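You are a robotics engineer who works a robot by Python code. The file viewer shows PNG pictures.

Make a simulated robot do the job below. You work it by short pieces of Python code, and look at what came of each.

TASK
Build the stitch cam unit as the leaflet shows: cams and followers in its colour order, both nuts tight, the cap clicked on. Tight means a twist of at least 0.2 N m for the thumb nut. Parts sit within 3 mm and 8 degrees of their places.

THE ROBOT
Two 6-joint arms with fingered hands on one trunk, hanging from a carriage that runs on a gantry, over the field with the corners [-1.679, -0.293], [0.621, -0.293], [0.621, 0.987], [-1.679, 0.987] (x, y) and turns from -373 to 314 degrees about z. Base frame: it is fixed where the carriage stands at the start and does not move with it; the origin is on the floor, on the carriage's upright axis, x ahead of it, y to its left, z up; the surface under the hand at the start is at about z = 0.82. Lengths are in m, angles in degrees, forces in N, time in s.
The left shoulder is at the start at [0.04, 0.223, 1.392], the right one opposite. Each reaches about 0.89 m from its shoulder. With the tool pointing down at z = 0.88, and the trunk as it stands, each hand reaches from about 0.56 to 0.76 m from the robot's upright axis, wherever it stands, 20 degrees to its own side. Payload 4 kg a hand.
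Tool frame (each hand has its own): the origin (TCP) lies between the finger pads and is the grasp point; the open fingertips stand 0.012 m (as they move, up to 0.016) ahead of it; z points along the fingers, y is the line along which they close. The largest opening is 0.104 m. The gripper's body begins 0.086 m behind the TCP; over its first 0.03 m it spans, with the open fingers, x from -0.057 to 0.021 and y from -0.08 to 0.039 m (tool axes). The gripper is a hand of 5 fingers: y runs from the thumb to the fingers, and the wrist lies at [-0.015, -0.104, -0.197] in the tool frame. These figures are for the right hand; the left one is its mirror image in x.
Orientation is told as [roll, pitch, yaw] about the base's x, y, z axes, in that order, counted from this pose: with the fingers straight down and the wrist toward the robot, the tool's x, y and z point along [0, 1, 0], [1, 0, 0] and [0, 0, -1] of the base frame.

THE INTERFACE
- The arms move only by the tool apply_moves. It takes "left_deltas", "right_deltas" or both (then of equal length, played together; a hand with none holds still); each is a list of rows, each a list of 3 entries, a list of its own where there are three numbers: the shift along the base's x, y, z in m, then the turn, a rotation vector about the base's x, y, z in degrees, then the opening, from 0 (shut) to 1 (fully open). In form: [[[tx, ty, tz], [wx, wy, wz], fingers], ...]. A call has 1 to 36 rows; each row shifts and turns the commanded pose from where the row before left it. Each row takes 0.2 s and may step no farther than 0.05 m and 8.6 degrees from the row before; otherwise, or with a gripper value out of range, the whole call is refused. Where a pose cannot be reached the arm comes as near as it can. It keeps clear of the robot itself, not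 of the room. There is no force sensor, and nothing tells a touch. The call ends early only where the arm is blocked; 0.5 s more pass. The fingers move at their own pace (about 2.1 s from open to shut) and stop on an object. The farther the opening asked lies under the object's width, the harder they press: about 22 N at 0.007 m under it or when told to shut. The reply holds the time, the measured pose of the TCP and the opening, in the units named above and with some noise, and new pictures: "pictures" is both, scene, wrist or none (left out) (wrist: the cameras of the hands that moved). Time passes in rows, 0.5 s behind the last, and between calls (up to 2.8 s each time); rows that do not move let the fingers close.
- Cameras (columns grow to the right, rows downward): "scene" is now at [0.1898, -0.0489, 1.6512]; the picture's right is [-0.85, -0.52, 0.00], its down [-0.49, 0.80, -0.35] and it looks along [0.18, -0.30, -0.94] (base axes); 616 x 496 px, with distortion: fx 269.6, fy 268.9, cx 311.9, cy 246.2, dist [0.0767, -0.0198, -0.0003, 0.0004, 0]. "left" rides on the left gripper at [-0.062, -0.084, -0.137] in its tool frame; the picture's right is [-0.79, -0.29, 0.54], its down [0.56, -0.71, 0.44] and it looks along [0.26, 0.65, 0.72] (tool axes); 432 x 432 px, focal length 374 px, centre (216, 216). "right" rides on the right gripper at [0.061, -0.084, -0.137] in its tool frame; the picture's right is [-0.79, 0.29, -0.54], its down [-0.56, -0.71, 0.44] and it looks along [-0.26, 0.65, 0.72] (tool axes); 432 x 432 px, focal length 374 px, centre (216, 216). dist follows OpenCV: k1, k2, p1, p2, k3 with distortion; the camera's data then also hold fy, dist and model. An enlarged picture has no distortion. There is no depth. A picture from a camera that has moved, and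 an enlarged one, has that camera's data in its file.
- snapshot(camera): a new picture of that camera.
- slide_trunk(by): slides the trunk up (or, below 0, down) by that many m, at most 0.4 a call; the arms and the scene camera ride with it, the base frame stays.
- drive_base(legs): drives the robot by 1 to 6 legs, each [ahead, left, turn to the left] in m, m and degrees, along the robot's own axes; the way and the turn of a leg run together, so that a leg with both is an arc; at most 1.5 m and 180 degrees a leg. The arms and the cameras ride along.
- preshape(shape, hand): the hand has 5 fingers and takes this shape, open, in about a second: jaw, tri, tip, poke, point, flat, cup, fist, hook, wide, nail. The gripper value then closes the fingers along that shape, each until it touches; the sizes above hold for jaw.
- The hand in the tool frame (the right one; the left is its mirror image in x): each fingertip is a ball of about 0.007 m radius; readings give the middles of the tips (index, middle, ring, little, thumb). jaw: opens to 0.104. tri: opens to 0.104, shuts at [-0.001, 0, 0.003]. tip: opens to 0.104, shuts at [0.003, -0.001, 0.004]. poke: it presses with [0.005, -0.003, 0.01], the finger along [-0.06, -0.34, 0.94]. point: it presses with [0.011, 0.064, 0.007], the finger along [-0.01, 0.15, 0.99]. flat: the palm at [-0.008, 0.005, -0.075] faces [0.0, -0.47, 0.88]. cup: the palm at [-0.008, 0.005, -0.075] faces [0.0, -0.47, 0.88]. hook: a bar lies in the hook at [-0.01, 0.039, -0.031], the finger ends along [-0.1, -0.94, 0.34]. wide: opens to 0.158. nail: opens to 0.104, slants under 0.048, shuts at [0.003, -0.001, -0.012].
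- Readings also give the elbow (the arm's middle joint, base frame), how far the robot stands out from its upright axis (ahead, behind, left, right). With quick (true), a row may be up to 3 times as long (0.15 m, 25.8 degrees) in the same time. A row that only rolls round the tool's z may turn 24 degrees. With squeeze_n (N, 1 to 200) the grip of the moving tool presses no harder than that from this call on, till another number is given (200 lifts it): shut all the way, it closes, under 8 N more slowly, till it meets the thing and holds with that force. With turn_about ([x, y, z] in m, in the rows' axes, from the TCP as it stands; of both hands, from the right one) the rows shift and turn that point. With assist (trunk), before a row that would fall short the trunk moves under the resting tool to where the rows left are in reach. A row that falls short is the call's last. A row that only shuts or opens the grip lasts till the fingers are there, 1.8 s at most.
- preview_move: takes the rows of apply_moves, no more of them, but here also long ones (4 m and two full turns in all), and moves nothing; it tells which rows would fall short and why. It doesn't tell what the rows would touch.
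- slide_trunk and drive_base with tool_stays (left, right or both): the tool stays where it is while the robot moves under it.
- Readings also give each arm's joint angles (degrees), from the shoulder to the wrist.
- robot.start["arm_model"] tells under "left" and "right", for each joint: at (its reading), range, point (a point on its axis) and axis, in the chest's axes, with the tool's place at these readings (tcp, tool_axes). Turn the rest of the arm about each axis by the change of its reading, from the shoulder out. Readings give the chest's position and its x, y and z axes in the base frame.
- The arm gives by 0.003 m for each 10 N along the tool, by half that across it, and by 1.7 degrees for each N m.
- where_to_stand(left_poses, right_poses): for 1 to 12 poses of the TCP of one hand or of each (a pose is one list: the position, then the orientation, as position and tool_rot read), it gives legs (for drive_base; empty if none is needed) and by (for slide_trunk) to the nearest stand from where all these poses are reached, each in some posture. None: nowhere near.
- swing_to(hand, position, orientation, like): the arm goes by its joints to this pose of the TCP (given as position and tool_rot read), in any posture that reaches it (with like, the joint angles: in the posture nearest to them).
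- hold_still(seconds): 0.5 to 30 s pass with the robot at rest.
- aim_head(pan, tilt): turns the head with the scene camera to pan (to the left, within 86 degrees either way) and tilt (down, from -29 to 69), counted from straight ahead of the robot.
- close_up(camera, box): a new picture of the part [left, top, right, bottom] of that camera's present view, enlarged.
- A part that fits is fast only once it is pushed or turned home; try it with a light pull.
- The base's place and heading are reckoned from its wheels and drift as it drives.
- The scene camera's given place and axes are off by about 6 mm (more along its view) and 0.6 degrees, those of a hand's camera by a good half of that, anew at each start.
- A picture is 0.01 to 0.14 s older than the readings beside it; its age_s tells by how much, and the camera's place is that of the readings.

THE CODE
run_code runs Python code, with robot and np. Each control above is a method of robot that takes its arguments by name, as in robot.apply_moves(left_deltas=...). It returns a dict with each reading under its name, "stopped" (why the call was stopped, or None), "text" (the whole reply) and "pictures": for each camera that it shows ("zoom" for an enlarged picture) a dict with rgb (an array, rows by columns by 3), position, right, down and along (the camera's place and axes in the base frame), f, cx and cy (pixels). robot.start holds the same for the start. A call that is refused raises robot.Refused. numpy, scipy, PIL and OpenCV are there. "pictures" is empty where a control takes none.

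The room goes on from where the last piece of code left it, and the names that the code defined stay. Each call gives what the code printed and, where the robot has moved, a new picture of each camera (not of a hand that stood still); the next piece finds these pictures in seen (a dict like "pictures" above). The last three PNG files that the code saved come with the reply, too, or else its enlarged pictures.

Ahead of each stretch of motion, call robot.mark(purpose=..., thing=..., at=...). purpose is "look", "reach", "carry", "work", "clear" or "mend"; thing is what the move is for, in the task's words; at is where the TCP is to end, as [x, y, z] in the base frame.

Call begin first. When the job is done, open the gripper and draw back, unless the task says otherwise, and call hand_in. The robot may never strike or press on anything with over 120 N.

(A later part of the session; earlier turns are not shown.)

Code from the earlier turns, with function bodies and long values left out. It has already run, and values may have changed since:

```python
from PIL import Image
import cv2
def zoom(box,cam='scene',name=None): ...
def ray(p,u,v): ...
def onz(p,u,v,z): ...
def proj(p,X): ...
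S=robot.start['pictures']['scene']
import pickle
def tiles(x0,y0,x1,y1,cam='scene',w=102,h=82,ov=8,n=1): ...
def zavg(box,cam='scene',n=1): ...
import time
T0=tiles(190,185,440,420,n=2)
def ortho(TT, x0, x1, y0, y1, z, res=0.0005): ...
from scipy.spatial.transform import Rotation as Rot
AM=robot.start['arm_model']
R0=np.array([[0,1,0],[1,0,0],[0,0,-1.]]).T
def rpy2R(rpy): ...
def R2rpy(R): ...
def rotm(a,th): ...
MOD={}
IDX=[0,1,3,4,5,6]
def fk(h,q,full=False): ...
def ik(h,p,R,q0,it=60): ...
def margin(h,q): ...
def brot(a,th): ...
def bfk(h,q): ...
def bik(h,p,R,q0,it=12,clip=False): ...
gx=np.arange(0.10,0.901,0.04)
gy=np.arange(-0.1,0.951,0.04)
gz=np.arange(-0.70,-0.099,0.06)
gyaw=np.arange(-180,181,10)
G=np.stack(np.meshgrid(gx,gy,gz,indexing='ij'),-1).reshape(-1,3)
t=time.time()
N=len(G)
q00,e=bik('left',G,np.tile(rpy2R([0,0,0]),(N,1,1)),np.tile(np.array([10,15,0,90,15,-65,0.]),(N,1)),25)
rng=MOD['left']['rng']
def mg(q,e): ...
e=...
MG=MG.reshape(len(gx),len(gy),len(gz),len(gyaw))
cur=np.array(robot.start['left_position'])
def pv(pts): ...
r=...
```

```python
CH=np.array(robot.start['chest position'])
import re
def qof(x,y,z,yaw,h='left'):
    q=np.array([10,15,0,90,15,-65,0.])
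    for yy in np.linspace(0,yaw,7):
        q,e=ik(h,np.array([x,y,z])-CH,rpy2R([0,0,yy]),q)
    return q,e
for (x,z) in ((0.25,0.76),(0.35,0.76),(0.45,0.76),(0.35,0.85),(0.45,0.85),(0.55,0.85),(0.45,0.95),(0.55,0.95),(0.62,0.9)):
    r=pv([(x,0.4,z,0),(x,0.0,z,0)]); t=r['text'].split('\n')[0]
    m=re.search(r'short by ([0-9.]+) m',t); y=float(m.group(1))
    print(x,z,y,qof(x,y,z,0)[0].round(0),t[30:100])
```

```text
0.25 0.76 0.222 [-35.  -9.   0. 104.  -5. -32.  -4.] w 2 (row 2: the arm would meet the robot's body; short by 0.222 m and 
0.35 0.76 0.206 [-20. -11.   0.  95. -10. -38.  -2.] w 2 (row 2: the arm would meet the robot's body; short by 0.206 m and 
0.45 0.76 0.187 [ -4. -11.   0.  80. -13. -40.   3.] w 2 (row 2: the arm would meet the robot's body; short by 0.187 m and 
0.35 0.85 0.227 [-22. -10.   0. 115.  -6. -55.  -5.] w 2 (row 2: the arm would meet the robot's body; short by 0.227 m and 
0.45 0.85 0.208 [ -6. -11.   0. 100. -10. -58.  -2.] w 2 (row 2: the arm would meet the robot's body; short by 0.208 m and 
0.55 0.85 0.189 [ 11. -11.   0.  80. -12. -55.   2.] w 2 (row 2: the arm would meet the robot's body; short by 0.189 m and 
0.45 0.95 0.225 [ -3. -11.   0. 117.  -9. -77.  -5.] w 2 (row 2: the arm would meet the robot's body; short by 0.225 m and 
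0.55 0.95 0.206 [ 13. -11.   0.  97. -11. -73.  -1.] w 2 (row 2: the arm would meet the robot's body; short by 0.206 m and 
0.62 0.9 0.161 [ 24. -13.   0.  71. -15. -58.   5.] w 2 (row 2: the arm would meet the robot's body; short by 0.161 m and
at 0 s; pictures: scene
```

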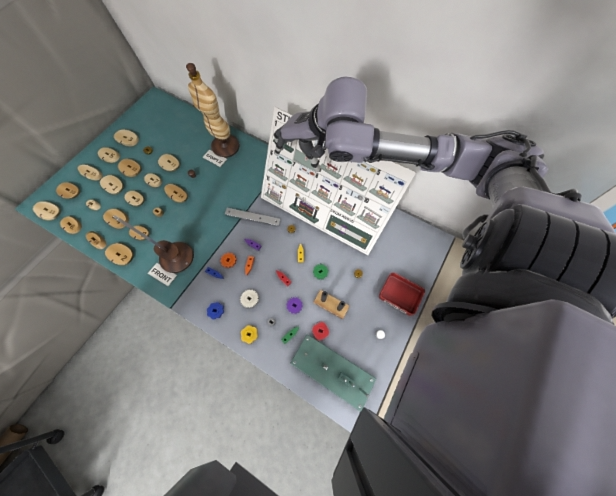

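```python
gx=np.arange(0.02,0.901,0.04); gy=np.arange(-0.1,0.951,0.04); gz=np.arange(-0.66,-0.25,0.05); gyaw=np.arange(-180,181,10)
G=np.stack(np.meshgrid(gx,gy,gz,indexing='ij'),-1).reshape(-1,3)
N=len(G); MG=np.zeros((N,len(gyaw)))
def mg(q,e):
    mm=np.minimum(q-rng[:,0],rng[:,1]-q); mm[:,3]=np.minimum(mm[:,3],q[:,3]-20); mm[:,1]=np.minimum(mm[:,1],q[:,1]+9)
    mm=mm[:,IDX].min(1); return np.clip(np.where(e<1e-3,mm,np.minimum(mm,-8)-e*300),-40,30)
q00,e=bik('left',G,np.tile(rpy2R([0,0,0]),(N,1,1)),np.tile(np.array([10,15,0,90,15,-65,0.]),(N,1)),25)
MG[:,18]=mg(q00,e)
for sg in (-1,1):
    q=q00.copy()
    for k in range(1,19):
        q,e=bik('left',G,np.tile(rpy2R([0,0,sg*k*10]),(N,1,1)),q,5)
        MG[:,18+sg*k]=mg(q,e)
MG=MG.reshape(len(gx),len(gy),len(gz),len(gyaw))
from scipy.interpolate import RegularGridInterpolator as RGI
MI=RGI((gx,gy,gz,gyaw),MG,bounds_error=False,fill_value=-40)
def px(u,v): return np.array([0.70-0.0006*u,-0.42+0.0006*v])
# name: xy, angle of the part's long axis (target 0), symmetric?, place xy
SH=px(935,651); FO=px(1045,648); P1=px(838,652); P2=px(1122,647)
parts={'gear':(px(454,580),-7,1,SH),'cred':(px(845,527),14,1,SH),'cyel':(px(555,720),12,1,SH),'cblue':(px(345,715),22,1,SH),'cgreen':(px(692,269),70,1,SH),'corange':(px(237,471),100,1,SH),'cpurple':(px(669,490),0,1,SH),'collar':(px(615,617),0,1,SH),
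'fred':(px(545,402),-13,0,FO),'fyel':(px(550,243),-57,0,FO),'fblue':(px(212,568),-176,0,FO),'fgreen':(px(726,622),-107,0,FO),'forange':(px(344,433),110,0,FO),'fpurple':(px(296,328),1,0,FO),'bar':(px(195,192),-162,0,(P1+P2)/2),
's1':(px(779,388),0,2,P1),'s2':(px(871,386),0,2,P2),'n1':(px(425,142),0,2,P1),'n2':(px(868,176),0,2,P2),'cap':(px(1096,390),0,2,SH)}
wrap=lambda a:(a+180)%360-180
def score(X,Y,H,ZC,hand='left'):
    c,s=np.cos(np.radians(H)),np.sin(np.radians(H)); sg=1 if hand=='left' else -1
    def M(p,z,yaw):
        dx=p[0]-X; dy=p[1]-Y
        return MI(np.stack([c*dx+s*dy,sg*(-s*dx+c*dy),z-ZC,sg*wrap(yaw-H)],-1))
    out={}
    for k,(p,a,sym,t) in parts.items():
        best=np.full(X.shape,-99.)
        offs=[0] if sym==0 else [-30,0,30]
        for py in (-90,90):
            for o in offs:
                pl=np.minimum(M(t,0.90 if k[0] in 'fgc' else 0.95,py+o),M(t,0.98,py+o))
                ys=[py+o+a] if sym==0 else ([py+o+a,py+o+a+180] if sym==1 else list(range(-180,180,45)))
                pk=np.max([np.minimum(M(p,0.83,y),M(p,0.88,y)) for y in ys],0)
                best=np.maximum(best,np.minimum(pl,pk))
        out[k]=best
    return out
for hand in ('left','right'):
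    X,Y,H,ZC=[a.ravel() for a in np.meshgrid(np.arange(-0.4,0.62,0.04),np.arange(0.0,0.7,0.04),np.arange(-200,21,10.),[1.39,1.43,1.465],indexing='ij')]
    o=score(X,Y,H,ZC,hand); A=np.array(list(o.values())); tot=np.clip(A,-6,6).sum(0)+6*(A>0).sum(0)
    for i in np.argsort(-tot)[:10]:
        print(hand,X[i].round(2),Y[i].round(2),H[i],ZC[i],tot[i].round(0),{k:round(v[i]) for k,v in o.items() if v[i]<4})
```

```text
left 0.6 0.28 -180.0 1.465 174.0 {'fyel': 1, 'fgreen': 1, 'forange': -3, 'fpurple': 1, 'bar': -40, 'n1': -5}
left 0.6 0.28 -170.0 1.43 168.0 {'corange': 0, 'fred': 3, 'fyel': -5, 'fblue': 3, 'fgreen': -4, 'forange': 3, 'fpurple': -9, 'bar': 1}
left 0.6 0.24 -170.0 1.43 156.0 {'corange': 2, 'fred': 3, 'fyel': -6, 'fblue': -7, 'fgreen': -6, 'forange': 3, 'fpurple': -13}
left 0.6 0.28 -180.0 1.43 155.0 {'corange': 2, 'fyel': 1, 'fblue': 2, 'fgreen': 1, 'forange': -6, 'fpurple': -1, 'bar': -40, 'n1': -25}
left 0.6 0.2 -180.0 1.465 155.0 {'corange': -1, 'fblue': -11, 'fgreen': -4, 'fpurple': -8, 'bar': -40}
left 0.56 0.28 -170.0 1.465 154.0 {'corange': 0, 'fyel': -6, 'fgreen': -2, 'forange': 1, 'fpurple': -6, 'bar': -12}
left 0.56 0.24 -170.0 1.465 154.0 {'corange': 0, 'fyel': -1, 'fblue': -2, 'fgreen': -5, 'fpurple': -11, 'bar': -12}
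left 0.4 0.44 -160.0 1.43 153.0 {'corange': 0, 'fred': 3, 'fyel': 3, 'fblue': -40, 'fgreen': 3, 'forange': -29, 'fpurple': -32, 'bar': -33}
left 0.6 0.32 -180.0 1.43 153.0 {'corange': -6, 'forange': -11, 'fpurple': -1, 'bar': -40, 'n1': -22}
left 0.48 0.28 -160.0 1.465 152.0 {'corange': 3, 'fred': 2, 'fyel': -9, 'fblue': 2, 'fgreen': -7, 'forange': 2, 'fpurple': -5, 'bar': -17}
right -0.12 0.12 20.0 1.465 138.0 {'fred': 1, 'fyel': 1, 'fblue': -36, 'fgreen': 1, 'forange': -37, 'fpurple': -34, 'bar': -38, 's2': 0, 'n2': 0}
right -0.08 0.16 10.0 1.465 126.0 {'cblue': 2, 'fred': 1, 'fyel': 1, 'fblue': -38, 'fgreen': -1, 'forange': -38, 'fpurple': -34, 'bar': -39, 's2': 0, 'n2': 0}
right -0.2 0.08 20.0 1.465 125.0 {'cblue': -25, 'corange': -19, 'fblue': -40, 'fgreen': 1, 'forange': -33, 'fpurple': -37, 'bar': -40}
right -0.12 0.2 10.0 1.465 122.0 {'cblue': 0, 'corange': -12, 'fblue': -38, 'forange': -27, 'fpurple': -37, 'bar': -40, 's2': 3, 'n1': 0, 'n2': 3}
right -0.24 0.08 20.0 1.43 118.0 {'cblue': -28, 'corange': -22, 'fblue': -40, 'fgreen': 2, 'forange': -31, 'fpurple': -39, 'bar': -40, 's2': 2, 'n2': 2}
right -0.2 0.12 20.0 1.465 113.0 {'cblue': -25, 'corange': -27, 'fblue': -40, 'forange': -27, 'fpurple': -36, 'bar': -40, 'n1': -9}
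right -0.28 0.08 20.0 1.39 111.0 {'cblue': -31, 'corange': -26, 'fred': 4, 'fyel': 4, 'fblue': -40, 'fgreen': 4, 'forange': -27, 'fpurple': -39, 'bar': -40, 's2': 1, 'n1': 1, 'n2': 1}
right -0.16 0.16 10.0 1.465 108.0 {'cblue': -12, 'corange': -23, 'fblue': -39, 'fgreen': 2, 'forange': -31, 'fpurple': -38, 'bar': -40, 'n1': -6}
right -0.08 0.2 0.0 1.465 108.0 {'cblue': -5, 'corange': -9, 'fblue': -38, 'fgreen': -1, 'forange': -34, 'fpurple': -35, 'bar': -40, 's2': 3, 'n1': 4, 'n2': 3}
right -0.16 0.16 20.0 1.465 106.0 {'cblue': -3, 'corange': -16, 'fblue': -39, 'forange': -25, 'fpurple': -38, 'bar': -40, 's2': 3, 'n1': -9, 'n2': 3}
at 0 s; pictures: none, as the robot has not moved
```

```python
z1=zoom([95,195,205,290],name='a.png')
z2=zoom([150,55,290,175],name='b.png')
z3=zoom([0,330,200,496],name='c.png')
```

```text
at 0 s; pictures: a.png, b.png, c.png
```

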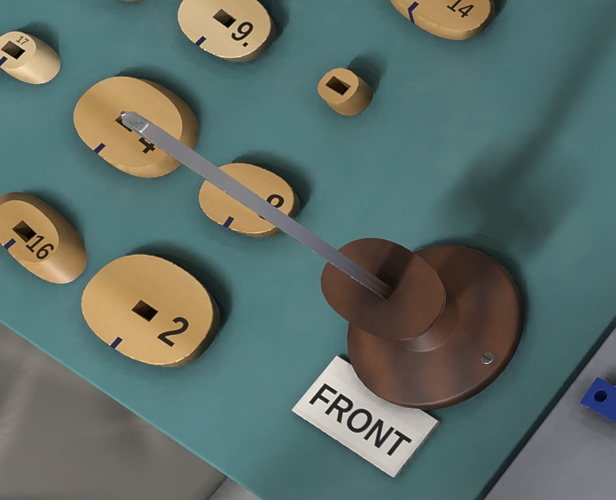

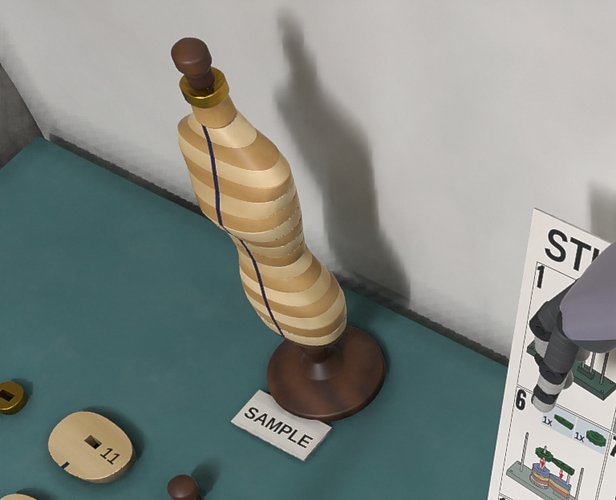

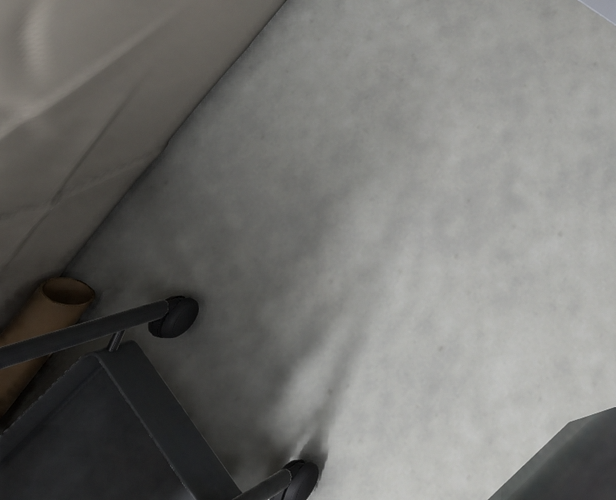

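```python
def height_over(p,u,v,xy):
    o,d=ray(p,u,v); t=(np.array(xy)-o[:2])@d[:2]/(d[:2]@d[:2]); return o+t*d
b=onz(z1,436,324,0.83); print('rod base',b,'top',height_over(z1,128,119,b[:2]))
b=onz(z2,326,368,0.83); print('fig base',b,'top',height_over(z2,190,48,b[:2]))
print('curtain floor',onz(z3,285,2,0),onz(z3,70,268,0),'trolley',onz(z3,178,325,0.03),onz(z3,300,480,0.03))
print('wall',onz(z2,45,140,0.82),onz(z2,500,365,0.82))
def tri(obs):
    A=np.zeros((3,3));b=np.zeros(3); rs=[]
    for p,u,v in obs:
        o,d=ray(p,u,v); M=np.eye(3)-np.outer(d,d); A+=M; b+=M@o; rs.append((o,M))
    X=np.linalg.solve(A,b); return X,[round(float(np.linalg.norm(M@(X-o))),5) for o,M in rs]
o,d=ray(z2,534,208); print('leaflet top-left',o+d*(0.603-o[0])/d[0])
o,d=ray(S,415,173); print('leaflet top-right',o+d*(0.182-o[0])/d[0])
# finer stand search
X,Y,H,ZC=[a.ravel() for a in np.meshgrid(np.arange(0.44,0.621,0.02),np.arange(0.16,0.44,0.02),np.arange(-195,-144,5.),[1.41,1.43,1.45,1.465],indexing='ij')]
o=score(X,Y,H,ZC); A=np.array(list(o.values())); tot=np.clip(A,-10,5).sum(0)+3*(A>0).sum(0)
for i in np.argsort(-tot)[:14]:
    print(X[i].round(2),Y[i].round(2),H[i],ZC[i],tot[i].round(0),{k:round(v[i]) for k,v in o.items() if v[i]<5})
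```

```text
rod base [ 0.6984 -0.0619  0.83  ] top [ 0.6984 -0.0594  1.1075]
fig base [ 0.8386 -0.4931  0.83  ] top [ 0.8389 -0.4925  1.1237]
curtain floor [1.2897 0.4769 0.    ] [1.2753 0.9738 0.    ] trolley [1.0392 0.9176 0.03  ] [0.7184 0.9601 0.03  ]
wall [ 1.2506 -0.576   0.82  ] [ 0.7161 -0.5818  0.82  ]
leaflet top-left [ 0.603 -0.529  1.083]
leaflet top-right [ 0.182  -0.8611  0.6927]
0.62 0.26 -180.0 1.45 129.0 {'fyel': 3, 'fblue': 1, 'fgreen': -1, 'forange': 3, 'fpurple': -1, 'bar': 2, 'n1': 3}
0.62 0.28 -180.0 1.45 125.0 {'fyel': 1, 'fblue': 4, 'fgreen': 1, 'forange': 2, 'fpurple': 1, 'bar': 2, 'n1': -21}
0.58 0.32 -175.0 1.45 124.0 {'corange': 1, 'fyel': 1, 'fgreen': 1, 'forange': -6, 'fpurple': 1, 'bar': 3, 'n1': 2}
0.62 0.24 -180.0 1.45 121.0 {'fyel': 3, 'fblue': -4, 'fgreen': -3, 'forange': 4, 'fpurple': -3, 'bar': 3}
0.56 0.26 -165.0 1.45 118.0 {'corange': 2, 'fred': 3, 'fyel': -5, 'fblue': 0, 'fgreen': -7, 'forange': 3, 'fpurple': 3, 'bar': 4}
0.58 0.26 -175.0 1.45 118.0 {'fyel': 1, 'fblue': 1, 'fgreen': -5, 'forange': 1, 'fpurple': -7, 'bar': 2}
0.6 0.32 -175.0 1.43 116.0 {'corange': 1, 'fred': 3, 'fyel': 1, 'fblue': 3, 'fgreen': 1, 'forange': -5, 'fpurple': 1, 'bar': -3}
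0.58 0.34 -175.0 1.45 115.0 {'corange': 3, 'fred': 3, 'fyel': 3, 'fblue': 0, 'fgreen': 3, 'forange': -10, 'fpurple': 3, 'bar': 3, 'n1': 3, 'cap': -1}
0.58 0.28 -175.0 1.45 115.0 {'fyel': -1, 'fblue': 4, 'fgreen': -4, 'forange': 0, 'fpurple': -4, 'bar': 2}
0.6 0.28 -175.0 1.45 114.0 {'corange': -1, 'fyel': -3, 'fblue': 4, 'fgreen': -4, 'forange': 4, 'fpurple': -4, 'bar': 5}
0.58 0.28 -170.0 1.45 114.0 {'corange': 0, 'fyel': -5, 'fblue': 4, 'fgreen': -3, 'fpurple': -9}
0.56 0.36 -175.0 1.45 113.0 {'corange': 1, 'fblue': 4, 'forange': -16, 'fpurple': 4, 'bar': 0, 'n1': 0, 'n2': 0, 'cap': 0}
0.6 0.26 -175.0 1.45 112.0 {'corange': 0, 'fyel': 0, 'fblue': 0, 'fgreen': -4, 'fpurple': -6, 'bar': 5}
0.56 0.26 -170.0 1.45 112.0 {'corange': 3, 'fyel': -2, 'fblue': 1, 'fgreen': -4, 'forange': 4, 'fpurple': -12, 'bar': 5}
at 0 s; pictures: none, as the robot has not moved
```

```python
def mgq(q,e):
    mm=np.minimum(q-rng[:,0],rng[:,1]-q); mm[:,3]=np.minimum(mm[:,3],q[:,3]-15); mm[:,1]=np.minimum(mm[:,1],q[:,1]+9)
    return np.where(e<1e-3,mm[:,IDX].min(1),-40),np.array(IDX)[mm[:,IDX].argmin(1)]
def solve(st,P,yaws,zc):
    X,Y,H=st; c,s=np.cos(np.radians(H)),np.sin(np.radians(H)); P=np.array(P,float)
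    dx=P[:,0]-X; dy=P[:,1]-Y; Pc=np.stack([c*dx+s*dy,-s*dx+c*dy,P[:,2]-zc],1); yr=wrap(np.array(yaws,float)-H); N=len(P)
    q=np.tile(np.array([-10,15,0,95,15,-50,0.]),(N,1))
    q,e=bik('left',Pc,np.tile(rpy2R([0,0,0]),(N,1,1)),q,20)
    for f in np.linspace(0,1,13)[1:]:
        q,e=bik('left',Pc,np.array([rpy2R([0,0,y*f]) for y in yr]),q,5)
    return q,e
def report(st,zcs=(1.465,1.43,1.39)):
    L=[]
    for k,(p,a,sym,t) in parts.items():
        if sym==0: L+=[(k+'+',p,0.83,90+a),(k+'-',p,0.83,-90+a)]
        elif sym==1: L+=[(k+'+',p,0.83,90+a),(k+'-',p,0.83,-90+a)]
        else: L+=[(k,p,0.83 if k[0]!='s' else 0.9,90),(k+'0',p,0.83 if k[0]!='s' else 0.9,180)]
    for nm,t in (('SH',SH),('FO',FO),('P1',P1),('P2',P2)):
        for z in (0.88,0.98): L+=[(nm+'+%.2f'%z,t,z,90),(nm+'-%.2f'%z,t,z,-90)]
    res=[]
    for zc in zcs:
        q,e=solve(st,[[l[1][0],l[1][1],l[2]] for l in L],[l[3] for l in L],zc); res.append(mgq(q,e))
    print(st); print('; '.join(l[0]+' '+'/'.join('%d'%r[0][i] for r in res)+'(j%d)'%(res[0][1][i]+1) for i,l in enumerate(L)))
for st in ((0.61,0.28,-180),(0.61,0.32,-180),(0.58,0.32,-170),(0.61,0.26,-190)): report(st); print()
```

```text
(0.61, 0.28, -180)
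gear+ 39/35/30(j1); gear- 5/4/4(j2); cred+ 33/34/31(j2); cred- 9/9/9(j2); cyel+ 27/30/26(j2); cyel- -6/-8/-11(j2); cblue+ 20/16/11(j1); cblue- -8/-11/-14(j2); cgreen+ 51/45/37(j1); cgreen- 21/11/3(j6); corange+ -40/-40/-10(j1); corange- 5/11/12(j7); cpurple+ 32/31/32(j6); cpurple- 13/13/13(j2); collar+ 34/33/33(j6); collar- 2/1/0(j2); fred+ 28/29/32(j6); fred- 23/25/27(j2); fyel+ -1/5/4(j7); fyel- 31/25/18(j1); fblue+ 6/5/4(j2); fblue- 13/6/-4(j1); fgreen+ 7/0/-7(j6); fgreen- 23/25/28(j2); forange+ 11/5/-1(j1); forange- 11/10/-138(j6); fpurple+ 28/19/-40(j1); fpurple- 20/15/9(j1); bar+ -188/9/0(j5); bar- 31/-40/-40(j7); s1 23/22/21(j6); s10 44/40/34(j2); s2 21/17/15(j6); s20 40/44/41(j2); n1 -40/28/-40(j4); n10 25/-40/-40(j5); n2 -40/-40/-40(j4); n20 31/44/52(j4); cap -40/-40/-40(j4); cap0 13/29/31(j4); SH+0.88 24/19/15(j6); SH-0.88 1/0/0(j2); SH+0.98 12/9/6(j6); SH-0.98 0/0/-1(j2); FO+0.88 -40/23/18(j4); FO-0.88 2/2/1(j2); FO+0.98 14/10/6(j6); FO-0.98 1/0/0(j2); P1+0.88 23/20/17(j6); P1-0.88 0/0/-1(j2); P1+0.98 15/13/11(j6); P1-0.98 -2/-2/-3(j2); P2+0.88 -40/-40/-40(j4); P2-0.88 -40/3/2(j4); P2+0.98 20/15/9(j4); P2-0.98 2/2/1(j2)

(0.61, 0.32, -180)
gear+ 40/35/29(j1); gear- 12/12/13(j2); cred+ 33/33/31(j4); cred- 13/14/14(j2); cyel+ 34/36/28(j2); cyel- -1/-2/-4(j2); cblue+ 19/14/8(j1); cblue- -2/-3/-6(j2); cgreen+ 47/49/41(j4); cgreen- 8/17/7(j4); corange+ -40/-40/-11(j1); corange- 4/10/-40(j7); cpurple+ 31/30/31(j6); cpurple- 18/19/20(j2); collar+ 35/35/36(j6); collar- 8/7/7(j2); fred+ 27/27/30(j6); fred- 28/31/32(j2); fyel+ -40/-4/4(j7); fyel- 33/27/18(j1); fblue+ 13/11/7(j2); fblue- 13/5/-6(j1); fgreen+ 8/0/-7(j6); fgreen- 30/33/34(j2); forange+ 11/4/-4(j1); forange- 8/13/-40(j7); fpurple+ 34/-40/-40(j1); fpurple- -177/14/7(j5); bar+ -192/9/-2(j5); bar- -40/-40/-40(j4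); s1 21/19/19(j6); s10 46/42/36(j1); s2 -40/17/13(j4); s20 45/49/45(j2); n1 -40/-40/-40(j4); n10 24/10/-40(j5); n2 -40/-40/-40(j6); n20 -40/30/44(j4); cap -40/-40/-40(j4); cap0 -40/21/34(j4); SH+0.88 24/20/15(j6); SH-0.88 5/5/5(j2); SH+0.98 13/10/7(j6); SH-0.98 5/4/4(j2); FO+0.88 -40/10/18(j4); FO-0.88 6/6/6(j2); FO+0.98 15/10/6(j6); FO-0.98 5/5/5(j2); P1+0.88 23/21/18(j6); P1-0.88 5/5/4(j2); P1+0.98 17/15/14(j6); P1-0.98 4/4/3(j2); P2+0.88 -40/-40/-40(j4); P2-0.88 -40/6/6(j4); P2+0.98 -40/16/10(j4); P2-0.98 6/6/6(j2)

(0.58, 0.32, -170)
gear+ 28/28/30(j6); gear- 8/7/7(j2); cred+ 27/28/23(j2); cred- 6/5/5(j2); cyel+ 26/28/30(j2); cyel- -6/-8/-11(j2); cblue+ 26/22/17(j1); cblue- -5/-7/-10(j2); cgreen+ 46/50/56(j4); cgreen- -40/19/9(j4); corange+ -40/-40/-6(j1); corange- -6/-1/-157(j7); cpurple+ 24/21/18(j6); cpurple- 11/11/11(j2); collar+ 25/22/20(j6); collar- 1/0/0(j2); fred+ 19/16/16(j6); fred- 22/24/27(j2); fyel+ -40/-10/-3(j7); fyel- 42/38/32(j2); fblue+ 13/13/10(j2); fblue- 21/14/-100(j1); fgreen+ 5/3/-3(j2); fgreen- 22/24/26(j2); forange+ 18/12/3(j1); forange- 0/2/-150(j7); fpurple+ 36/37/-40(j6); fpurple- 26/22/16(j1); bar+ -189/-193/9(j5); bar- 13/34/-40(j4); s1 16/12/9(j6); s10 39/43/38(j2); s2 -40/15/8(j4); s20 34/37/40(j2); n1 -40/-40/16(j6); n10 43/34/24(j1); n2 -40/-40/-40(j6); n20 -40/27/42(j4); cap -40/-40/-40(j4); cap0 -40/13/24(j4); SH+0.88 18/16/10(j2); SH-0.88 -2/-3/-4(j2); SH+0.98 7/2/-1(j6); SH-0.98 -5/-6/-7(j2); FO+0.88 -40/-40/17(j4); FO-0.88 -1/-2/-3(j2); FO+0.98 13/8/2(j6); FO-0.98 -3/-4/-5(j2); P1+0.88 17/13/8(j6); P1-0.88 -2/-3/-5(j2); P1+0.98 6/2/0(j6); P1-0.98 -6/-7/-8(j2); P2+0.88 -40/-40/-40(j4); P2-0.88 -40/-1/-2(j4); P2+0.98 -40/10/10(j4); P2-0.98 -3/-3/-4(j2)

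(0.61, 0.26, -190)
gear+ 25/20/12(j1); gear- 6/5/4(j2); cred+ 43/46/47(j2); cred- 15/15/15(j2); cyel+ 32/29/21(j1); cyel- -4/-6/-9(j2); cblue+ 12/7/1(j1); cblue- -9/-11/-15(j2); cgreen+ 32/24/-40(j1); cgreen- 15/8/2(j7); corange+ -40/-40/-40(j1); corange- 15/14/7(j7); cpurple+ 46/42/36(j6); cpurple- 17/18/19(j2); collar+ 40/36/31(j1); collar- 5/4/3(j2); fred+ 38/32/-88(j1); fred- 25/26/22(j2); fyel+ 10/-40/-40(j7); fyel- -156/11/0(j5); fblue+ 3/1/0(j2); fblue- 3/-3/-13(j1); fgreen+ 1/-4/-11(j7); fgreen- 27/30/29(j2); forange+ 4/-1/-9(j1); forange- 22/22/-40(j7); fpurple+ 13/-40/-40(j1); fpurple- 11/6/0(j1); bar+ 6/0/-10(j1); bar- -40/-40/-40(j1); s1 39/42/-40(j6); s10 28/21/-40(j1); s2 30/31/32(j6); s20 40/35/27(j1); n1 20/-40/-40(j4); n10 -40/-40/-40(j1); n2 -40/-40/-40(j4); n20 45/48/40(j4); cap -40/-40/-40(j4); cap0 36/38/41(j2); SH+0.88 30/28/26(j6); SH-0.88 7/7/7(j2); SH+0.98 25/24/24(j6); SH-0.98 7/7/2(j2); FO+0.88 30/26/22(j6); FO-0.88 9/9/9(j2); FO+0.98 20/17/15(j6); FO-0.98 9/9/5(j2); P1+0.88 34/33/33(j6); P1-0.88 5/5/5(j2); P1+0.98 34/31/26(j6); P1-0.98 4/4/2(j2); P2+0.88 -40/25/22(j4); P2-0.88 9/9/10(j2); P2+0.98 19/16/12(j6); P2-0.98 10/10/8(j2)
at 0 s; pictures: none, as the robot has not moved
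```

```python
LOG=[]
def show(r,keys=('left_position','left_tool_rot','left_gripper_width','left_joint angles','chest position','robot x, y, heading','stopped','clock')):
    print({k:r.get(k) for k in keys})
robot.mark(purpose='look',thing='the way to the stand',at=[0.592,0.425,1.13])
r=robot.slide_trunk(by=0.055); show(r)
r=robot.aim_head(pan=65,tilt=35); show(r)
S1=r['pictures']['scene']; print({a:b for a,b in S1.items() if a!='rgb'})
```

```text
{'left_position': [0.5935, 0.4236, 1.1289], 'left_tool_rot': [0.0, 0.0, 0.0], 'left_gripper_width': 0.1036, 'left_joint angles': [27.3, 26.2, 0.0, 94.6, 25.9, -84.5, 2.1], 'chest position': [0.0003, -0.0004, 1.4469], 'robot x, y, heading': [-0.0035, -0.0017, -0.1], 'stopped': None, 'clock': 1.3}
{'left_position': [0.5933, 0.4236, 1.1294], 'left_tool_rot': [0.0, 0.0, 0.0], 'left_gripper_width': 0.1036, 'left_joint angles': [27.3, 26.2, 0.0, 94.7, 25.9, -84.5, 2.1], 'chest position': [0.0003, -0.0004, 1.447], 'robot x, y, heading': [-0.0035, -0.0017, -0.1], 'stopped': None, 'clock': 3.7}
{'position': array([0.1992, 0.0842, 1.7522]), 'right': array([ 0.9066, -0.422 ,  0.    ]), 'down': array([-0.2424, -0.5207, -0.8186]), 'along': array([ 0.3455,  0.7421, -0.5744]), 'f': 269.6, 'cx': 311.9, 'cy': 246.2, 'fy': 268.9, 'dist': array([ 0.0767, -0.0198, -0.0003,  0.0004,  0.    ]), 'model': 'radial', 'age_s': 0.104}
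at 4 s; pictures: scene, right, left
```

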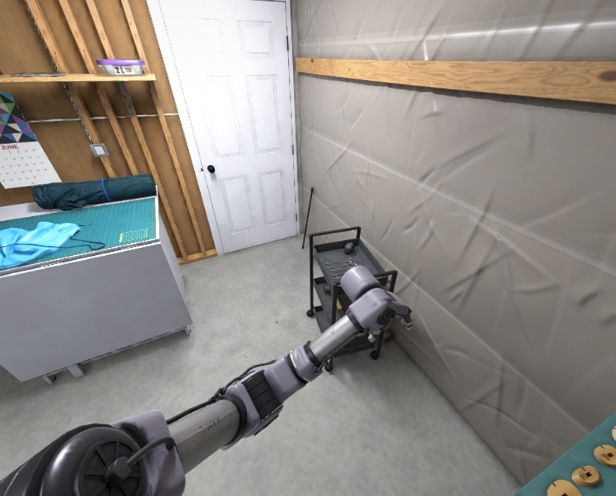

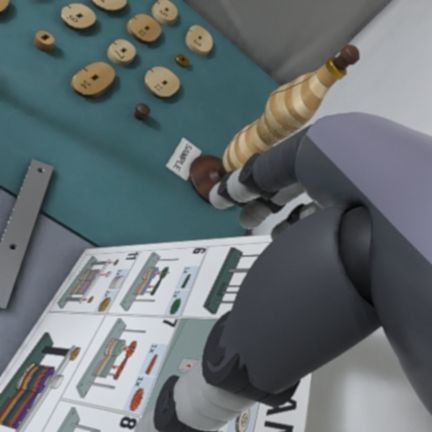

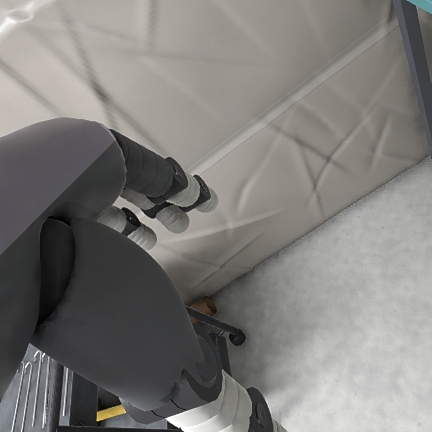

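```python
robot.mark(purpose='reach',thing='gear',at=[0.03,-0.14,1.13])
r=robot.drive_base(legs=[[0.0,0.33,15],[0.25,-0.08,75]]); show(r); print(r['text'])
```

```text
{'left_position': [-0.2859, 1.0418, 1.1298], 'left_tool_rot': [0.1, 0.0, 91.4], 'left_gripper_width': 0.1041, 'left_joint angles': [27.3, 26.2, 0.0, 94.7, 25.9, -84.5, 2.1], 'chest position': [0.1542, 0.4613, 1.4476], 'robot x, y, heading': [0.152, 0.4588, 91.5], 'stopped': None, 'clock': 9.2}
clock: 9.2
left_position: [-0.2859, 1.0418, 1.1298]
left_tool_rot: [0.1, 0.0, 91.4]
left_gripper_width: 0.1041
left_shape: jaw
left_fingertips: [[-0.0111, 0.0577, 0.0028], [0.0096, 0.0581, 0.0035], [0.0313, 0.0587, -0.0005], [0.055, 0.0547, -0.0182], [-0.0001, -0.0593, 0.0017]]
left_joint angles: [27.3, 26.2, 0.0, 94.7, 25.9, -84.5, 2.1]
left_elbow: [-0.2254, 0.662, 1.1862]
right_position: [0.5673, 0.9266, 1.1289]
right_tool_rot: [0.0, 0.0, 91.5]
right_gripper_width: 0.1036
right_shape: jaw
right_fingertips: [[0.0116, 0.0582, 0.0025], [-0.0104, 0.0591, 0.0037], [-0.0315, 0.0598, 0.0002], [-0.0553, 0.055, -0.0179], [0.0007, -0.059, 0.0019]]
right_joint angles: [-7.8, 58.5, 0.0, 124.9, 40.6, -68.6, 31.6]
right_elbow: [0.6686, 0.5193, 1.268]
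trunk travel left (down, up): [-0.78, 0.02]
robot x, y, heading: [0.152, 0.4588, 91.5]
stands out: [0.668, 0.094, 0.487, 0.598]
chest position: [0.1542, 0.4613, 1.4476]
chest axes: [[-0.0259, 0.9997, -0.0001], [-0.9997, -0.0259, 0.0], [0.0, 0.0001, 1.0]]
head pan, tilt: [65.0, 35.1]
at 9 s; pictures: scene, right, left
```

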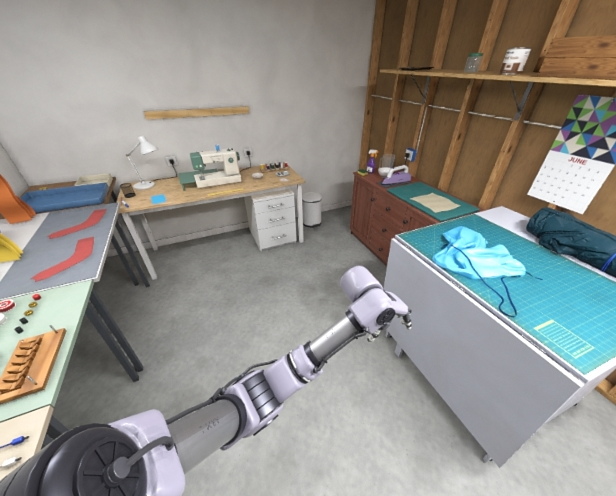

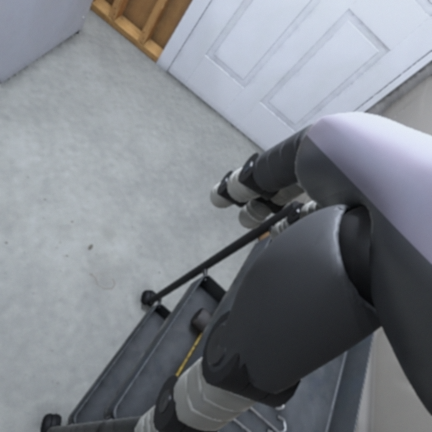

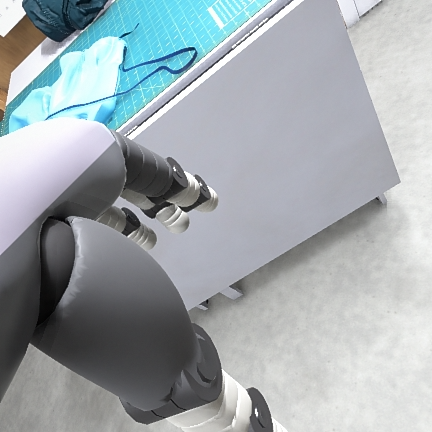

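```python
ROD=np.array([[0.698,-0.06,z] for z in (0.85,0.9,0.95,1.0,1.04,1.08,1.11)])
def segd(A,B,Q):
    d=B-A; t=np.clip(np.einsum('nkj,nj->nk',Q[None]-A[:,None],d)/np.sum(d*d,1)[:,None],0,1)
    return np.linalg.norm(A[:,None]+t[...,None]*d[:,None]-Q[None],axis=2).min(1)
def solveN(X,Y,H,ZC,P,yaws):
    c,s=np.cos(np.radians(H)),np.sin(np.radians(H))
    dx=P[:,0]-X; dy=P[:,1]-Y; Pc=np.stack([c*dx+s*dy,-s*dx+c*dy,P[:,2]-ZC],1); yr=wrap(yaws-H); N=len(P)
    q=np.tile(np.array([-10,15,0,95,15,-50,0.]),(N,1))
    q,e=bik('left',Pc,np.tile(R0,(N,1,1)),q,12)
    for f in np.linspace(0,1,9)[1:]:
        q,e=bik('left',Pc,Rot.from_euler('z',(yr*f)[:,None],degrees=True).as_matrix()@R0,q,4 if f<1 else 10)
    p,R,PP,A=bfk('left',q)
    W=lambda V:np.stack([X+c*V[:,0]-s*V[:,1],Y+s*V[:,0]+c*V[:,1],ZC+V[:,2]],1)
    pts=[W(PP[:,1]),W(PP[:,2]),W(PP[:,3]),W(PP[:,4]-0.0626*PP[:,4]*0),W(p)]
    d=np.min([segd(pts[i],pts[i+1],ROD) for i in range(4)],0)
    m,j=mgq(q,e)
    return m,d,q
cands=np.array([(x,y,h) for x in (0.36,0.42,0.48,0.54,0.60) for y in (0.28,0.33,0.38,0.43) for h in (-190,-180,-170,-160)],float)
L=[]
for k,(p,a,sym,t) in parts.items():
    if sym<2: L+=[(k+'+',p,0.83,90+a),(k+'-',p,0.83,-90+a)]
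    else: L+=[(k+'+',p,0.83 if k[0]!='s' else 0.9,90),(k+'-',p,0.83 if k[0]!='s' else 0.9,-170)]
for nm,t in (('SH',SH),('FO',FO),('P1',P1),('P2',P2)):
    for z in (0.88,0.98): L+=[(nm+'+%.2f'%z,t,z,90),(nm+'-%.2f'%z,t,z,-90)]
nl=len(L); PL=np.array([[l[1][0],l[1][1],l[2]] for l in L]); YL=np.array([l[3] for l in L],float)
t=time.time(); RES=[]
for zc in (1.46,1.41):
    C=np.repeat(cands,nl,0)
    m,d,q=solveN(C[:,0],C[:,1],C[:,2],np.full(len(C),zc),np.tile(PL,(len(cands),1)),np.tile(YL,len(cands)))
    RES.append(np.where(d>0.11,m,-50).reshape(len(cands),nl))
M=np.max(RES,0); nm=[l[0] for l in L]; print(time.time()-t)
out=[]
for i,cn in enumerate(cands):
    g=dict(zip(nm,M[i])); plp=min(g['SH+0.88'],g['SH+0.98'],g['FO+0.88'],g['FO+0.98']); plm=min(g['FO-0.88'],g['FO-0.98'])
    bad=[]
    for k,(p,a,sym,t) in parts.items():
        v=max(g[k+'+'],g[k+'-']) if sym else g[k+'+']
        if v<3: bad.append(k+('(-ok)' if sym==0 and min(g[k+'-'],plm)>3 else ''))
    out.append((len(bad)-0.5*sum('ok' in b for b in bad)+(10 if plp<3 else 0),cn.tolist(),round(plp),round(plm),round(min(g['P2+0.98'],g['P2+0.88'],g['P1+0.98'])),bad))
for o_ in sorted(out,key=lambda a:a[0])[:16]: print(o_)
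```

```text
6.25544285774231
(3.5, [0.48, 0.38, -170.0], 7, 3, 8, ['corange', 'fyel(-ok)', 'forange', 'bar'])
(4.0, [0.54, 0.28, -190.0], 27, 10, 22, ['cblue', 'fblue', 'fgreen(-ok)', 'forange(-ok)', 'bar'])
(4.5, [0.42, 0.38, -170.0], 9, 4, 7, ['corange', 'fyel', 'fblue(-ok)', 'forange', 'bar'])
(4.5, [0.6, 0.28, -190.0], 21, 11, 19, ['cblue', 'fblue', 'fgreen', 'forange(-ok)', 'n1'])
(5.0, [0.48, 0.28, -180.0], 16, -2, 13, ['cblue', 'fblue', 'fgreen', 'forange', 'bar'])
(5.0, [0.54, 0.28, -180.0], 13, 0, 13, ['cyel', 'cblue', 'corange', 'fgreen', 'forange'])
(5.0, [0.54, 0.38, -180.0], 14, 13, 14, ['corange', 'fyel', 'fblue(-ok)', 'forange(-ok)', 'bar', 'n1'])
(5.0, [0.54, 0.38, -170.0], 7, 3, -40, ['cyel', 'corange', 'fyel', 'forange', 'bar'])
(5.0, [0.6, 0.28, -180.0], 13, 1, -40, ['cyel', 'cblue', 'corange', 'collar', 'forange'])
(5.0, [0.6, 0.33, -190.0], 21, 15, 19, ['cblue', 'fyel(-ok)', 'fblue', 'forange(-ok)', 'fpurple', 'n1'])
(5.5, [0.48, 0.43, -170.0], 7, 10, -40, ['corange', 'fyel(-ok)', 'forange', 'fpurple', 'bar', 'n2'])
(6.0, [0.36, 0.28, -170.0], 9, -16, 6, ['cblue', 'corange', 'fblue', 'fgreen', 'forange', 'bar'])
(6.0, [0.42, 0.28, -180.0], 22, -4, 15, ['cblue', 'fyel', 'fblue', 'forange', 'bar', 'n1'])
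(6.0, [0.42, 0.28, -170.0], 5, -14, 4, ['cblue', 'corange', 'fblue', 'fgreen', 'forange', 'bar'])
(6.0, [0.42, 0.33, -170.0], 8, -5, 6, ['corange', 'fyel', 'fblue', 'forange', 'fpurple', 'bar'])
(6.0, [0.42, 0.43, -170.0], 9, 12, -40, ['corange', 'fyel(-ok)', 'fblue(-ok)', 'forange', 'fpurple', 'bar', 'n1'])
at 9 s; pictures: none, as the robot has not moved
```

```python
cands=np.array([(x,y,h) for x in (0.47,0.50,0.53,0.56) for y in (0.29,0.31,0.33,0.35,0.37) for h in (-190,-185,-180,-175,-170)],float)
RES=[]
for zc in (1.465,1.44,1.41):
    C=np.repeat(cands,nl,0)
    m,d,q=solveN(C[:,0],C[:,1],C[:,2],np.full(len(C),zc),np.tile(PL,(len(cands),1)),np.tile(YL,len(cands)))
    RES.append(np.where(d>0.105,m,-50).reshape(len(cands),nl))
M=np.max(RES,0); out=[]
for i,cn in enumerate(cands):
    g=dict(zip(nm,M[i])); plp=min(g['SH+0.88'],g['SH+0.98'],g['FO+0.88'],g['FO+0.98']); plm=min(g['FO-0.88'],g['FO-0.98'])
    bad=[]
    for k,(p,a,sym,t) in parts.items():
        v=max(g[k+'+'],g[k+'-']) if sym else g[k+'+']
        if v<3: bad.append(k+'%d'%v+('(-ok)' if sym==0 and min(g[k+'-'],plm)>3 else ''))
    out.append((len(bad)-0.5*sum('ok' in b for b in bad)+(10 if plp<3 else 0),cn.tolist(),round(plp),round(plm),round(min(g['P2+0.98'],g['P2+0.88'],g['P1+0.98'])),bad))
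for o_ in sorted(out,key=lambda a:a[0])[:16]: print(o_)
```

```text
(2.0, [0.56, 0.35, -180.0], 14, 9, 15, ['cblue2', 'fyel-2(-ok)', 'forange-6(-ok)'])
(2.5, [0.5, 0.35, -175.0], 11, 4, 11, ['cblue2', 'fyel-1', 'forange-40(-ok)'])
(2.5, [0.53, 0.31, -185.0], 21, 9, 17, ['cblue-3', 'forange-10(-ok)', 'n1-40'])
(2.5, [0.53, 0.37, -180.0], 14, 12, 14, ['corange2', 'fyel-5', 'forange-11(-ok)'])
(2.5, [0.56, 0.29, -185.0], 18, 7, 17, ['cblue-6', 'fblue0', 'forange2(-ok)'])
(2.5, [0.56, 0.37, -175.0], 11, 7, -40, ['corange-40', 'fyel-14(-ok)', 'forange-2'])
(3.0, [0.47, 0.29, -175.0], 10, -5, 9, ['cblue-7', 'fblue1', 'forange-40'])
(3.0, [0.47, 0.31, -175.0], 11, -2, 10, ['cblue-3', 'fblue2', 'forange-40'])
(3.0, [0.5, 0.29, -180.0], 15, 0, 13, ['cblue-7', 'fblue2', 'forange-9'])
(3.0, [0.5, 0.33, -175.0], 10, 1, 11, ['cblue-1', 'corange-40', 'forange-7'])
(3.0, [0.53, 0.29, -185.0], 20, 6, 17, ['cblue-7', 'fgreen2(-ok)', 'forange-4(-ok)', 'n1-40'])
(3.0, [0.53, 0.29, -180.0], 14, 1, 13, ['cyel-7', 'cblue-7', 'forange-1'])
(3.0, [0.56, 0.31, -185.0], 18, 10, 17, ['cblue-3', 'fblue-50(-ok)', 'forange-2(-ok)', 'n1-15'])
(3.0, [0.56, 0.37, -180.0], 14, 12, -40, ['corange2', 'fyel-9(-ok)', 'forange-6(-ok)', 'bar-1'])
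(3.5, [0.47, 0.37, -175.0], 12, 7, 10, ['corange-1', 'fyel-4', 'fblue2(-ok)', 'forange-50'])
(3.5, [0.5, 0.31, -180.0], 16, 3, 13, ['cblue-4', 'fblue2', 'forange-10(-ok)', 'n1-40'])
at 9 s; pictures: none, as the robot has not moved
```

```python
def leg_to(r,x,y,h):
    c=np.array(r['chest position']); ax=np.array(r['chest axes']); H=np.degrees(np.arctan2(ax[0][1],ax[0][0]))
    th=np.radians(wrap(h-H)); d=np.array([x-c[0],y-c[1]]); dl=np.array([d@ax[0][:2],d@ax[1][:2]])
    a,b=(np.sin(th)/th,(1-np.cos(th))/th) if abs(th)>1e-4 else (1,0)
    v=np.linalg.solve([[a,-b],[b,a]],dl); return [float(v[0]),float(v[1]),float(np.degrees(th))]
lg=leg_to(r,0.55,0.345,180); print(lg)
r=robot.drive_base(legs=[lg]); show(r)
r=robot.aim_head(pan=45,tilt=62); show(r)
S2=r['pictures']['scene']; print({a:b for a,b in S2.items() if a!='rgb'})
```

```text
[-0.40360799656662877, -0.21354897035705522, 88.51592597249174]
{'left_position': [-0.0365, -0.0874, 1.1293], 'left_tool_rot': [0.0, 0.0, -179.3], 'left_gripper_width': 0.1041, 'left_joint angles': [27.3, 26.2, 0.0, 94.7, 25.9, -84.5, 2.1], 'chest position': [0.5512, 0.3437, 1.4477], 'robot x, y, heading': [0.5537, 0.3437, -179.2], 'stopped': None, 'clock': 13.5}
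{'left_position': [-0.0362, -0.0874, 1.1291], 'left_tool_rot': [0.0, 0.0, -179.3], 'left_gripper_width': 0.1041, 'left_joint angles': [27.3, 26.2, 0.0, 94.7, 25.9, -84.5, 2.1], 'chest position': [0.5515, 0.3437, 1.4477], 'robot x, y, heading': [0.5539, 0.3437, -179.2], 'stopped': None, 'clock': 14.8}
{'position': array([0.3447, 0.2936, 1.7138]), 'right': array([-0.7155,  0.6987,  0.    ]), 'down': array([ 0.6172,  0.632 , -0.4686]), 'along': array([-0.3274, -0.3353, -0.8834]), 'f': 269.6, 'cx': 311.9, 'cy': 246.2, 'fy': 268.9, 'dist': array([ 0.0767, -0.0198, -0.0003,  0.0004,  0.    ]), 'model': 'radial', 'age_s': 0.116}
at 15 s; pictures: scene, right, left
```

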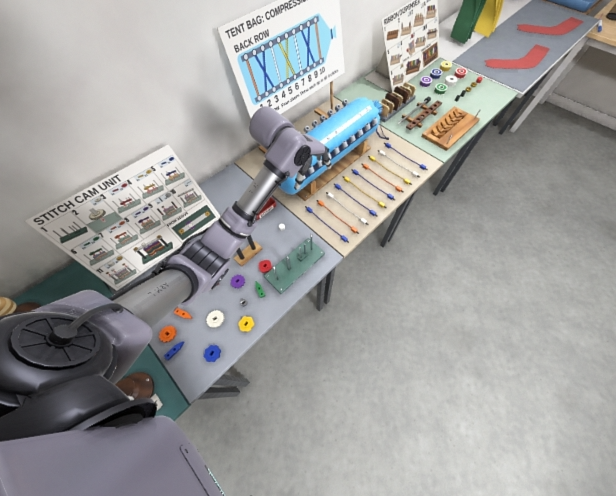

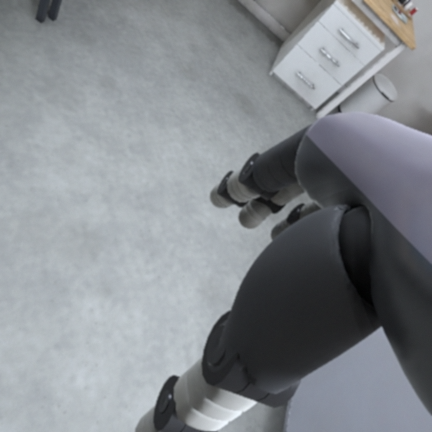

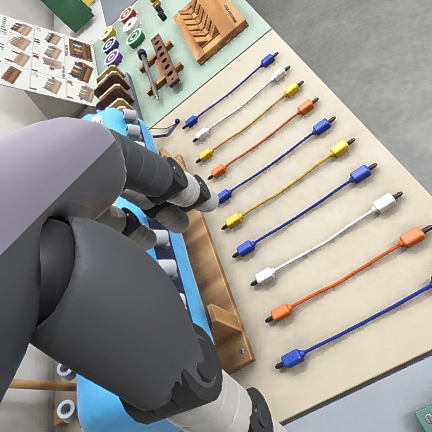

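```python
z1=zoom([25,165,135,255],name='a.png')
z2=zoom([95,140,205,230],name='b.png')
z3=zoom([250,228,340,300],name='c.png')
```

```text
at 15 s; pictures: a.png, b.png, c.png
```

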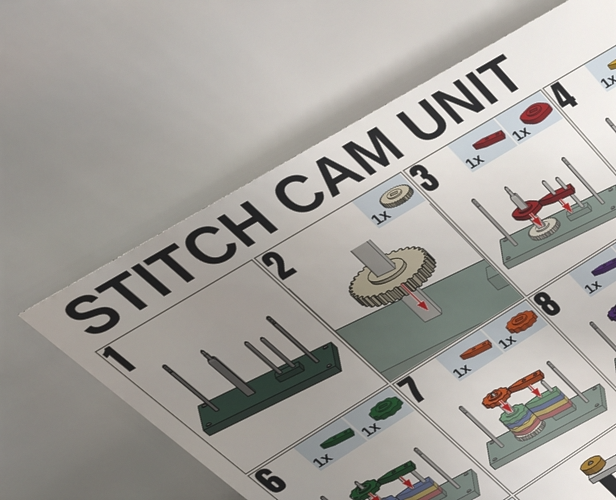

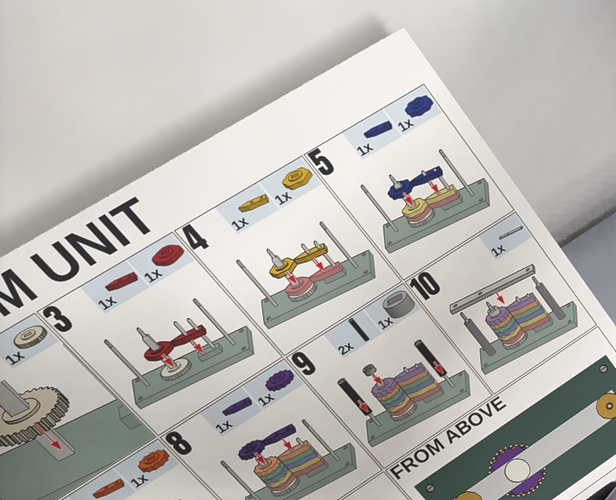

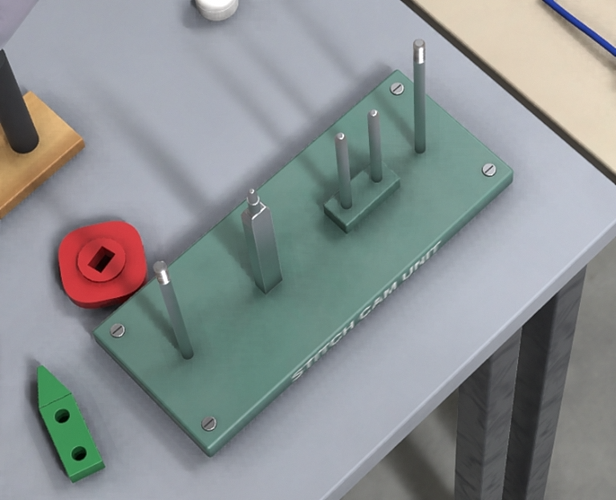

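```python
t=time.time()
T2=[zavg(b,'scene',4) for b in ([245,222,347,304],[195,255,297,337],[150,290,252,372],[205,200,307,282])]
pickle.dump(T2,open('T2.pkl','wb')); print(time.time()-t)
def crop(p,box,s,name=None,marks=None):
    x0,y0,x1,y1=[int(round(b)) for b in box]
    M=np.array([[1/s,0,x0+0.5/s-0.5],[0,1/s,y0+0.5/s-0.5]])
    im=cv2.warpAffine(p['rgb'],M,(int((x1-x0)*s),int((y1-y0)*s)),flags=cv2.INTER_CUBIC|cv2.WARP_INVERSE_MAP)
    if marks is not None:
        for u,v in np.atleast_2d(marks): cv2.circle(im,(int(round(((u-x0)*s-0.5)*16)),int(round(((v-y0)*s-0.5)*16))),16,(255,0,255),-1,cv2.LINE_AA,4)
    if name: Image.fromarray(im).save(name)
    return im
crop(T2[0],[90,40,510,460],2.5,'a.png'); crop(T2[1],[0,0,616,500],2,'b.png'); crop(T2[2],[0,0,616,500],2,'c.png')
```

```text
10.998172998428345
at 15 s; pictures: a.png, b.png, c.png
```

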